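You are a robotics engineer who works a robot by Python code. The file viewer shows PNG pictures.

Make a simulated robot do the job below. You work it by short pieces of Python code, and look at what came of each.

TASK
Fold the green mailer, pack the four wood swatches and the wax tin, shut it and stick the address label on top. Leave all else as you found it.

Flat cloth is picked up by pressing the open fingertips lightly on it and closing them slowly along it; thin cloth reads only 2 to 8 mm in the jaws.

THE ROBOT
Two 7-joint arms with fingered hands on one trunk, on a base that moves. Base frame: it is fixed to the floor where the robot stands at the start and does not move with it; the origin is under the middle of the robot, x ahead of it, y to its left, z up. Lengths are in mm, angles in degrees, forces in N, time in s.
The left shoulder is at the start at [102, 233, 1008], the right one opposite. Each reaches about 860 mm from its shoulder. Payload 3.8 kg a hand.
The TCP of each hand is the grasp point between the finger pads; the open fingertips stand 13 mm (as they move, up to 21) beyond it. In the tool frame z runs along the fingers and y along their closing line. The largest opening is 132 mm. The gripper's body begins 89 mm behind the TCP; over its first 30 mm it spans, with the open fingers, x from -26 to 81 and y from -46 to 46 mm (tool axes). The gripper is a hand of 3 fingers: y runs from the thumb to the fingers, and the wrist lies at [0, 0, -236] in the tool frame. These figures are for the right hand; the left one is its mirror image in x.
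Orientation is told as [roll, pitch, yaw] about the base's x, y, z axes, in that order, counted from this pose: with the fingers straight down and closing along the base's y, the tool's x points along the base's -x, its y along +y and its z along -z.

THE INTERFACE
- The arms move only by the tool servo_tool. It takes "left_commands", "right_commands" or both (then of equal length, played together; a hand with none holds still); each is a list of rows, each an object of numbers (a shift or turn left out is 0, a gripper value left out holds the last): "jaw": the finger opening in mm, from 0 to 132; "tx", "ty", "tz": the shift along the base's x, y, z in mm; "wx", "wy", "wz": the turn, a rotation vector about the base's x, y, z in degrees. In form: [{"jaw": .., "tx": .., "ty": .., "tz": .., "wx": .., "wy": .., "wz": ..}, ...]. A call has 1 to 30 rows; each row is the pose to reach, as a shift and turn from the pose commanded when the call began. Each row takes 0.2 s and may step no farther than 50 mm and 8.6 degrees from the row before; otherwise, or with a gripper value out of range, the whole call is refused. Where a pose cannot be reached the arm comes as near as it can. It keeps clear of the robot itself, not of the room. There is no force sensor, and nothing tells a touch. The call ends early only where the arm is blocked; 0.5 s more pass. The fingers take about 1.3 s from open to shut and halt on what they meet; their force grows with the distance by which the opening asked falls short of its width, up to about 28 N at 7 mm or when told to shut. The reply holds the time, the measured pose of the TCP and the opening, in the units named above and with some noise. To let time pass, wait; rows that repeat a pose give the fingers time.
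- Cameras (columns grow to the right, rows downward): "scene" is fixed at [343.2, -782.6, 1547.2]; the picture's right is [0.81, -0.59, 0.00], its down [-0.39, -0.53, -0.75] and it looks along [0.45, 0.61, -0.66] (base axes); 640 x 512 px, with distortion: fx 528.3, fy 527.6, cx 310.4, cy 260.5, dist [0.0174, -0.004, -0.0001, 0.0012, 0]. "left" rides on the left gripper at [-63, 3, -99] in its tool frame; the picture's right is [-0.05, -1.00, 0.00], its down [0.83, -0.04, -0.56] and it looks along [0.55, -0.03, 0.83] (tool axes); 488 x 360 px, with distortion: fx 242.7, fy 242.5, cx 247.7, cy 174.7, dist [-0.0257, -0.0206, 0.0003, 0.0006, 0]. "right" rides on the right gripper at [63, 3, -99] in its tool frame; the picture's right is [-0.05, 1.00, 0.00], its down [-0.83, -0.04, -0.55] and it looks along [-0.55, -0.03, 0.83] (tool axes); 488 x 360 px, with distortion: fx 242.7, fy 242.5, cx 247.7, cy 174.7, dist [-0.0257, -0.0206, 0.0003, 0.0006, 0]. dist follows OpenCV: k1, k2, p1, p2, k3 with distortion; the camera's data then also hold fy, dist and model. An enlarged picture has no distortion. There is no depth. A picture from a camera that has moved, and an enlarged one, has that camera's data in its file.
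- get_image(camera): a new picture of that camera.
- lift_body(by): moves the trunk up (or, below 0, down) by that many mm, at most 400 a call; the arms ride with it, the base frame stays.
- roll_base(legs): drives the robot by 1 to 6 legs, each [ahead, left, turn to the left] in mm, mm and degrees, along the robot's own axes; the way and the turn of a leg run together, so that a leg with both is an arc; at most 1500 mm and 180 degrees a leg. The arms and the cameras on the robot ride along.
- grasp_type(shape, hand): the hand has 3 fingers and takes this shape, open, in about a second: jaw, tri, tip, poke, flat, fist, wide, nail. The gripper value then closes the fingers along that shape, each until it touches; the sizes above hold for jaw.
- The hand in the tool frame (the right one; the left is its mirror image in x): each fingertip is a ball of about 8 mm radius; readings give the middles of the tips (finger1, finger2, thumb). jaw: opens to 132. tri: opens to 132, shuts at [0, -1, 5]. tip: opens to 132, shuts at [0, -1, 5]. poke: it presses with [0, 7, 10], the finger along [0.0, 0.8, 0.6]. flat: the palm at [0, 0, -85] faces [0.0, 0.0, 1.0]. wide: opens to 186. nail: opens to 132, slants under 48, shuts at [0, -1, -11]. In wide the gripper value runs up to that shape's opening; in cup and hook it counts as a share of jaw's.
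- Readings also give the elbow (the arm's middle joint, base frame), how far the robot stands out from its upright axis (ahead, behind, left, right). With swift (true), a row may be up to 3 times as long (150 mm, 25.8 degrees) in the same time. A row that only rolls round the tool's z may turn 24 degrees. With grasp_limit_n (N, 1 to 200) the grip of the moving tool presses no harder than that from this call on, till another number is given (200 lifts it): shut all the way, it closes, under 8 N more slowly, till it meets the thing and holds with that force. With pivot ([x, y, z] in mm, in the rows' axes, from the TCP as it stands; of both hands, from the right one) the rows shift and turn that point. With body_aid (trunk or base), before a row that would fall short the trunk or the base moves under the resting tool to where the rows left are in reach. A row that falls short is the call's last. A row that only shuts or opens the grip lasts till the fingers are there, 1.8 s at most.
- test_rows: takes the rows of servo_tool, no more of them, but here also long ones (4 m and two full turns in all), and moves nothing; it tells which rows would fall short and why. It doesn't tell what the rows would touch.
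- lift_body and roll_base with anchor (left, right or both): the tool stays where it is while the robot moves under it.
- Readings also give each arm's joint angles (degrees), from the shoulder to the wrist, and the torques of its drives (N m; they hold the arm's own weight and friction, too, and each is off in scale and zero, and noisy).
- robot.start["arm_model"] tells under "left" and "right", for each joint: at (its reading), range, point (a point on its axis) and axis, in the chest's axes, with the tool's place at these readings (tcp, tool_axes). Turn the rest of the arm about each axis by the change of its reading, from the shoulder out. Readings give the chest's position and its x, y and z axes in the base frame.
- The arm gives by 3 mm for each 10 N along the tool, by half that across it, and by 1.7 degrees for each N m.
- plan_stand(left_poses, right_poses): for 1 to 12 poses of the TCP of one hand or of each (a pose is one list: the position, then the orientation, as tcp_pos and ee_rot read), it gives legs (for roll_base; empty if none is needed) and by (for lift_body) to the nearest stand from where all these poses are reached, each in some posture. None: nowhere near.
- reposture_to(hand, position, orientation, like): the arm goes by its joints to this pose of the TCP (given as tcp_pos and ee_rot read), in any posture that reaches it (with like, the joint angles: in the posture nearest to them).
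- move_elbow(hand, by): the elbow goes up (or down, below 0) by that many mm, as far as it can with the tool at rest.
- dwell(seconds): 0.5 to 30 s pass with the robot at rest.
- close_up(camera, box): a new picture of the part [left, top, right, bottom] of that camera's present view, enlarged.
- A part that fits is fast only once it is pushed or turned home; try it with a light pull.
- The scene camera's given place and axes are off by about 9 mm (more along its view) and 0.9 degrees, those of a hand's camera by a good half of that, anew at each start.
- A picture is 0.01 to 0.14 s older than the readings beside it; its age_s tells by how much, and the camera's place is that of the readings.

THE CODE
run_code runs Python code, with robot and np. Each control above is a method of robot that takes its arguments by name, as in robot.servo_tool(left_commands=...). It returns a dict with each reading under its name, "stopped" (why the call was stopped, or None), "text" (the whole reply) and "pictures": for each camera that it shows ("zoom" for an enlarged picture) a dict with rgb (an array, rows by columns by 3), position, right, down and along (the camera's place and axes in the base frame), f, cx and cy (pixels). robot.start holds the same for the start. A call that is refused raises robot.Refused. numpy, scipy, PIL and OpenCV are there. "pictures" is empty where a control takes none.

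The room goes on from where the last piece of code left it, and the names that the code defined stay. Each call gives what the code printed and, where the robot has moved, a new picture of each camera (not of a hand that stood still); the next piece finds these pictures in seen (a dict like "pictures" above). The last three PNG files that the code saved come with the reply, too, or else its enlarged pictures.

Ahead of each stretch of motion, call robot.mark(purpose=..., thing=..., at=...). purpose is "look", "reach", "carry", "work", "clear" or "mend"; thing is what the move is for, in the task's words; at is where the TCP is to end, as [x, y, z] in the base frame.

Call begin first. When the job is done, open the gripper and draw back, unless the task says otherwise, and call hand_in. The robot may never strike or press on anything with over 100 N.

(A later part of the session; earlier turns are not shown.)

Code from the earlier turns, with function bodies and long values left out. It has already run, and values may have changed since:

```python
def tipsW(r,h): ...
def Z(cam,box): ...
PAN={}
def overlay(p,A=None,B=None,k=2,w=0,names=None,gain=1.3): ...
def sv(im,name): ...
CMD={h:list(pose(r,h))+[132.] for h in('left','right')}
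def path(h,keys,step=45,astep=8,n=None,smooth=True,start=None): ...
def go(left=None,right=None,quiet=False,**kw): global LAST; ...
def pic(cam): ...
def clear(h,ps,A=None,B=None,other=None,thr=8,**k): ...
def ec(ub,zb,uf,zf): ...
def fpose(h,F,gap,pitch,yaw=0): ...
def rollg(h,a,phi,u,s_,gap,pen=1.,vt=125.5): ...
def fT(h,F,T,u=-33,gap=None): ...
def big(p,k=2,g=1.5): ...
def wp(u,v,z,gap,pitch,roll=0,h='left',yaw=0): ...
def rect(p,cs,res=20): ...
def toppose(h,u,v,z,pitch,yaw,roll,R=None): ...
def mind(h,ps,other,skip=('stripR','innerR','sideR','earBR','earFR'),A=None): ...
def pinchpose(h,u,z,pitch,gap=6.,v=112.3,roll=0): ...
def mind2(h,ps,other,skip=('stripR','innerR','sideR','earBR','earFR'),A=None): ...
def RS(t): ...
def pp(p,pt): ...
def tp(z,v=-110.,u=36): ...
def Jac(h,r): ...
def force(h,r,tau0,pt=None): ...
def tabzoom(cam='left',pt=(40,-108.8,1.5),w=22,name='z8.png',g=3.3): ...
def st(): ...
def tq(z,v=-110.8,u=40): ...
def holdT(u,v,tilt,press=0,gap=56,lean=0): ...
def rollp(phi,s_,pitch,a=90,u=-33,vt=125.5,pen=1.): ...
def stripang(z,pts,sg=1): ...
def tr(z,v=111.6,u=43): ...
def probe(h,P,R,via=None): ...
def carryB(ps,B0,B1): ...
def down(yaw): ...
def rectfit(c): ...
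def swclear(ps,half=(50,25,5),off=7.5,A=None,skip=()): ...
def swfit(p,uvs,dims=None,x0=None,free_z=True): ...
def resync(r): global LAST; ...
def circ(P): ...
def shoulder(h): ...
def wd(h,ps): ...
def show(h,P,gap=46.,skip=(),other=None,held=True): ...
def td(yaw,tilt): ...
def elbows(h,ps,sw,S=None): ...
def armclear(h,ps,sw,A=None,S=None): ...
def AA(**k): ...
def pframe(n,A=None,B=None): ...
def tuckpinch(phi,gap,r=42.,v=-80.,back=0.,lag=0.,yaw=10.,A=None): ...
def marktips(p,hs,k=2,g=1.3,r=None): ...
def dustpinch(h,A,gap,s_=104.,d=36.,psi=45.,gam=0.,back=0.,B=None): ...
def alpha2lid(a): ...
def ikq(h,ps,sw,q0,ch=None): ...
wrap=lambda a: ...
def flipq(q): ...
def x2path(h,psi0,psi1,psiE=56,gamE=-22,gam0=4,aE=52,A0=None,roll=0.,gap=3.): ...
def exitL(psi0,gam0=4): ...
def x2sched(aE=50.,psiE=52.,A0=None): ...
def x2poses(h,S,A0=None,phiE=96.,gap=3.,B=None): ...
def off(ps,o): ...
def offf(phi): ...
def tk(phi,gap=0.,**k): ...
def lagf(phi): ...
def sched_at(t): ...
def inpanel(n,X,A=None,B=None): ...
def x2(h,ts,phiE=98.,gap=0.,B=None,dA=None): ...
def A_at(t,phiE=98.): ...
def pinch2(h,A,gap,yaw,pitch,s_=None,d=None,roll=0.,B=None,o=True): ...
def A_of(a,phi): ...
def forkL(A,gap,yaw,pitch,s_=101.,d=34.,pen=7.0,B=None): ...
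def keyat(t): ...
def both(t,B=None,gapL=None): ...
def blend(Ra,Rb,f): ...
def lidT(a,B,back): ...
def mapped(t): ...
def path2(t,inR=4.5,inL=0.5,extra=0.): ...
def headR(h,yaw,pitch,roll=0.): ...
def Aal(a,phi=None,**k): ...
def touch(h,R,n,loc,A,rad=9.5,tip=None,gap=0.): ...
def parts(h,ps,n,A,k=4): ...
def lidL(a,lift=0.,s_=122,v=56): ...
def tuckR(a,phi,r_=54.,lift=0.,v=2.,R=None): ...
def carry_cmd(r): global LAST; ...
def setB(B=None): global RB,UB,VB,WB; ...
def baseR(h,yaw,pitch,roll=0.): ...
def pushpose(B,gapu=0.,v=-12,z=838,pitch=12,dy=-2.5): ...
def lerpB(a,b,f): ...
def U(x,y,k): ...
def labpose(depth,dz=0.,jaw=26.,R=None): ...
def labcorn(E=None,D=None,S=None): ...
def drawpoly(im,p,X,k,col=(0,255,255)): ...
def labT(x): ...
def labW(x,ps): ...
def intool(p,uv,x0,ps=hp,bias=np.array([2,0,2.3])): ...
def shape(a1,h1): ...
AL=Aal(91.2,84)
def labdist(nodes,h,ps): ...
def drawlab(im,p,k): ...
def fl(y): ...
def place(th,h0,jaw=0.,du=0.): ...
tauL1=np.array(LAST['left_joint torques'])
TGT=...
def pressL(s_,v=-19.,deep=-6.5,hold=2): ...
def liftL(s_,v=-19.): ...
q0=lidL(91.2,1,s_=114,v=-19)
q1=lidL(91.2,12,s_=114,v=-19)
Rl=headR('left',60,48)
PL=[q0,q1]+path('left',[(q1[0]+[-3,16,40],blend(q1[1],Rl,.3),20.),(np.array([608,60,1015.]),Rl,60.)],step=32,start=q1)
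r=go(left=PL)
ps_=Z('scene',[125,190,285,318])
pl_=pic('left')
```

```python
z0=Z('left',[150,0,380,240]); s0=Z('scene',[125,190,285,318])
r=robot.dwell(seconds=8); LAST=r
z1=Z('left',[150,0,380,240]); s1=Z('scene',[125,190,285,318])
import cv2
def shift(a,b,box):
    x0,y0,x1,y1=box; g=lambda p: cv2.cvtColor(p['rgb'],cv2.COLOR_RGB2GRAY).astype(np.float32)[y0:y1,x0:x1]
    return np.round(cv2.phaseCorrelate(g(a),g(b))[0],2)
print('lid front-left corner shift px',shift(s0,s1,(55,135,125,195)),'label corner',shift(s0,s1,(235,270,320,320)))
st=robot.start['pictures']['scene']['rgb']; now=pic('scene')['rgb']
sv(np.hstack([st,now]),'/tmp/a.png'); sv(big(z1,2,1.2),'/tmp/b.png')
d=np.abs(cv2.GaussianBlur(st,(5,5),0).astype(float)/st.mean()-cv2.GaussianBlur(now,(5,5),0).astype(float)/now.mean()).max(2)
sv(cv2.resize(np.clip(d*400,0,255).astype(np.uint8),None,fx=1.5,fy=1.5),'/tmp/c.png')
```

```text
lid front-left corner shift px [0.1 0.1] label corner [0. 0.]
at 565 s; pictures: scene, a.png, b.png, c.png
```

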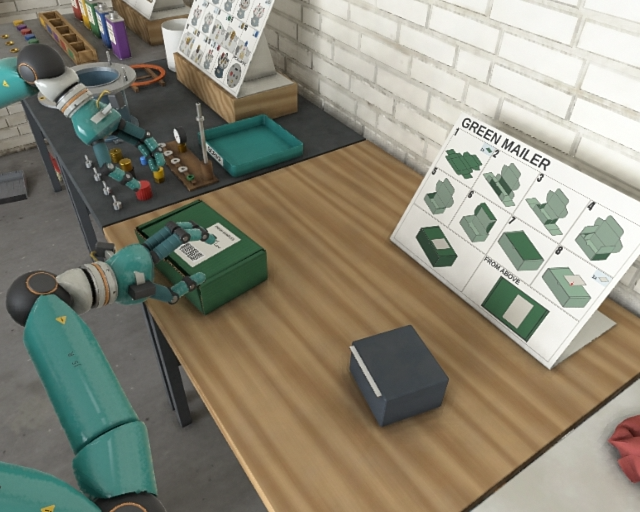

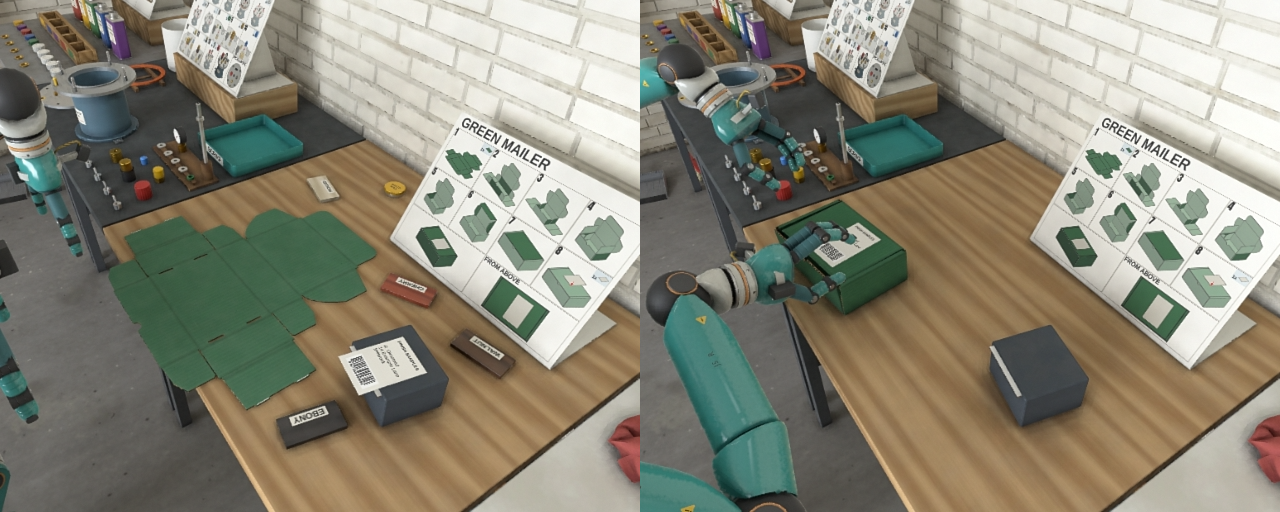

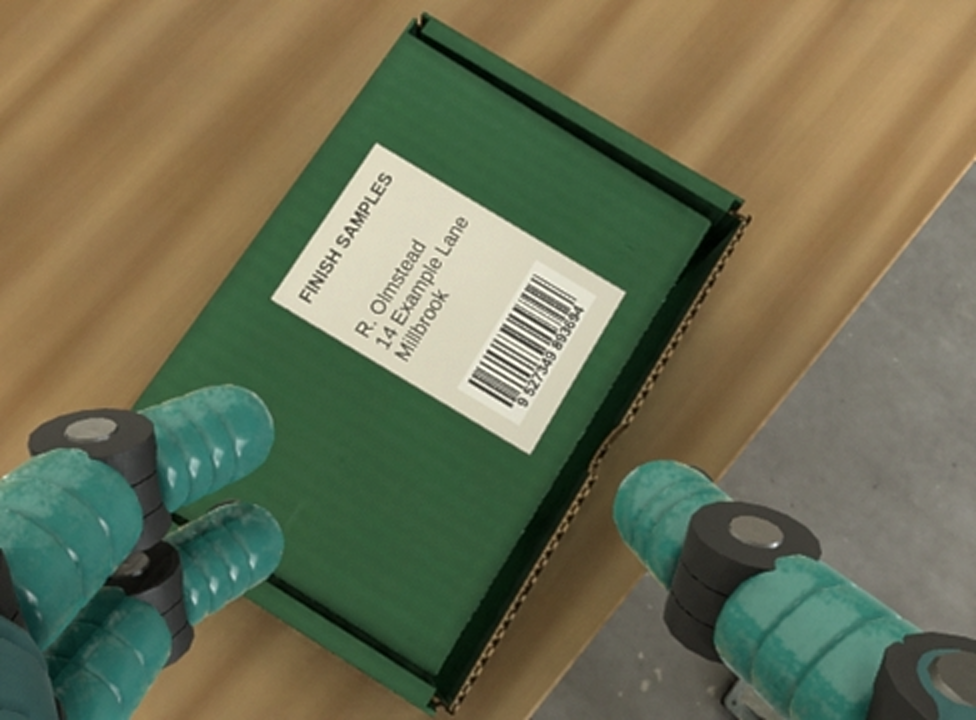

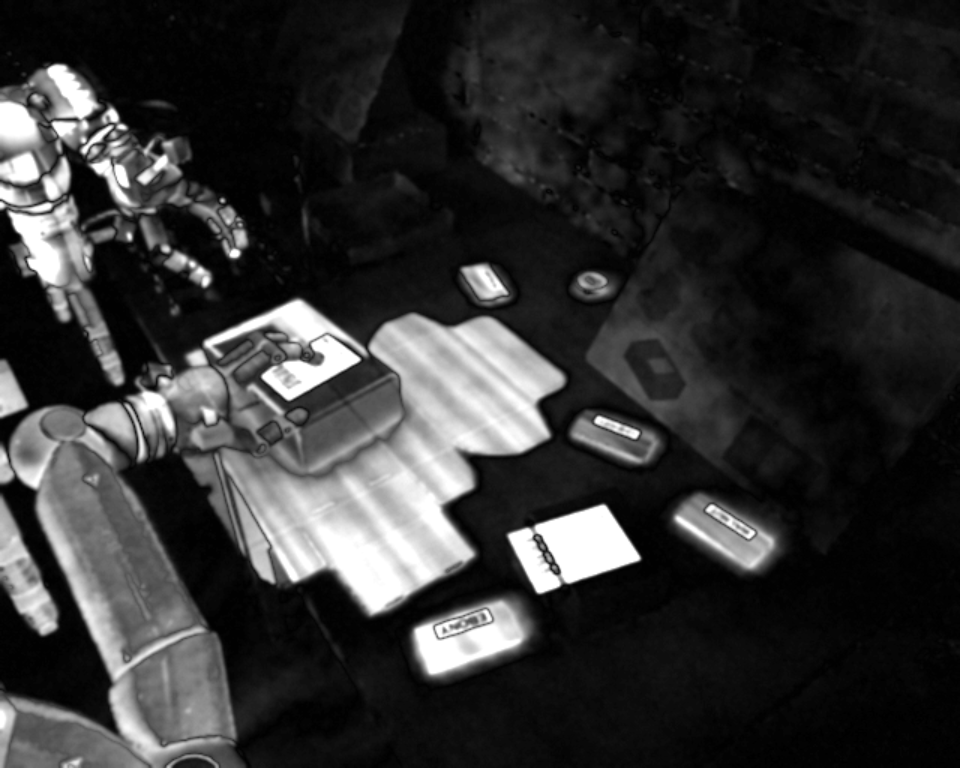

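Request:
hand_in()

```text
Handed in.
```

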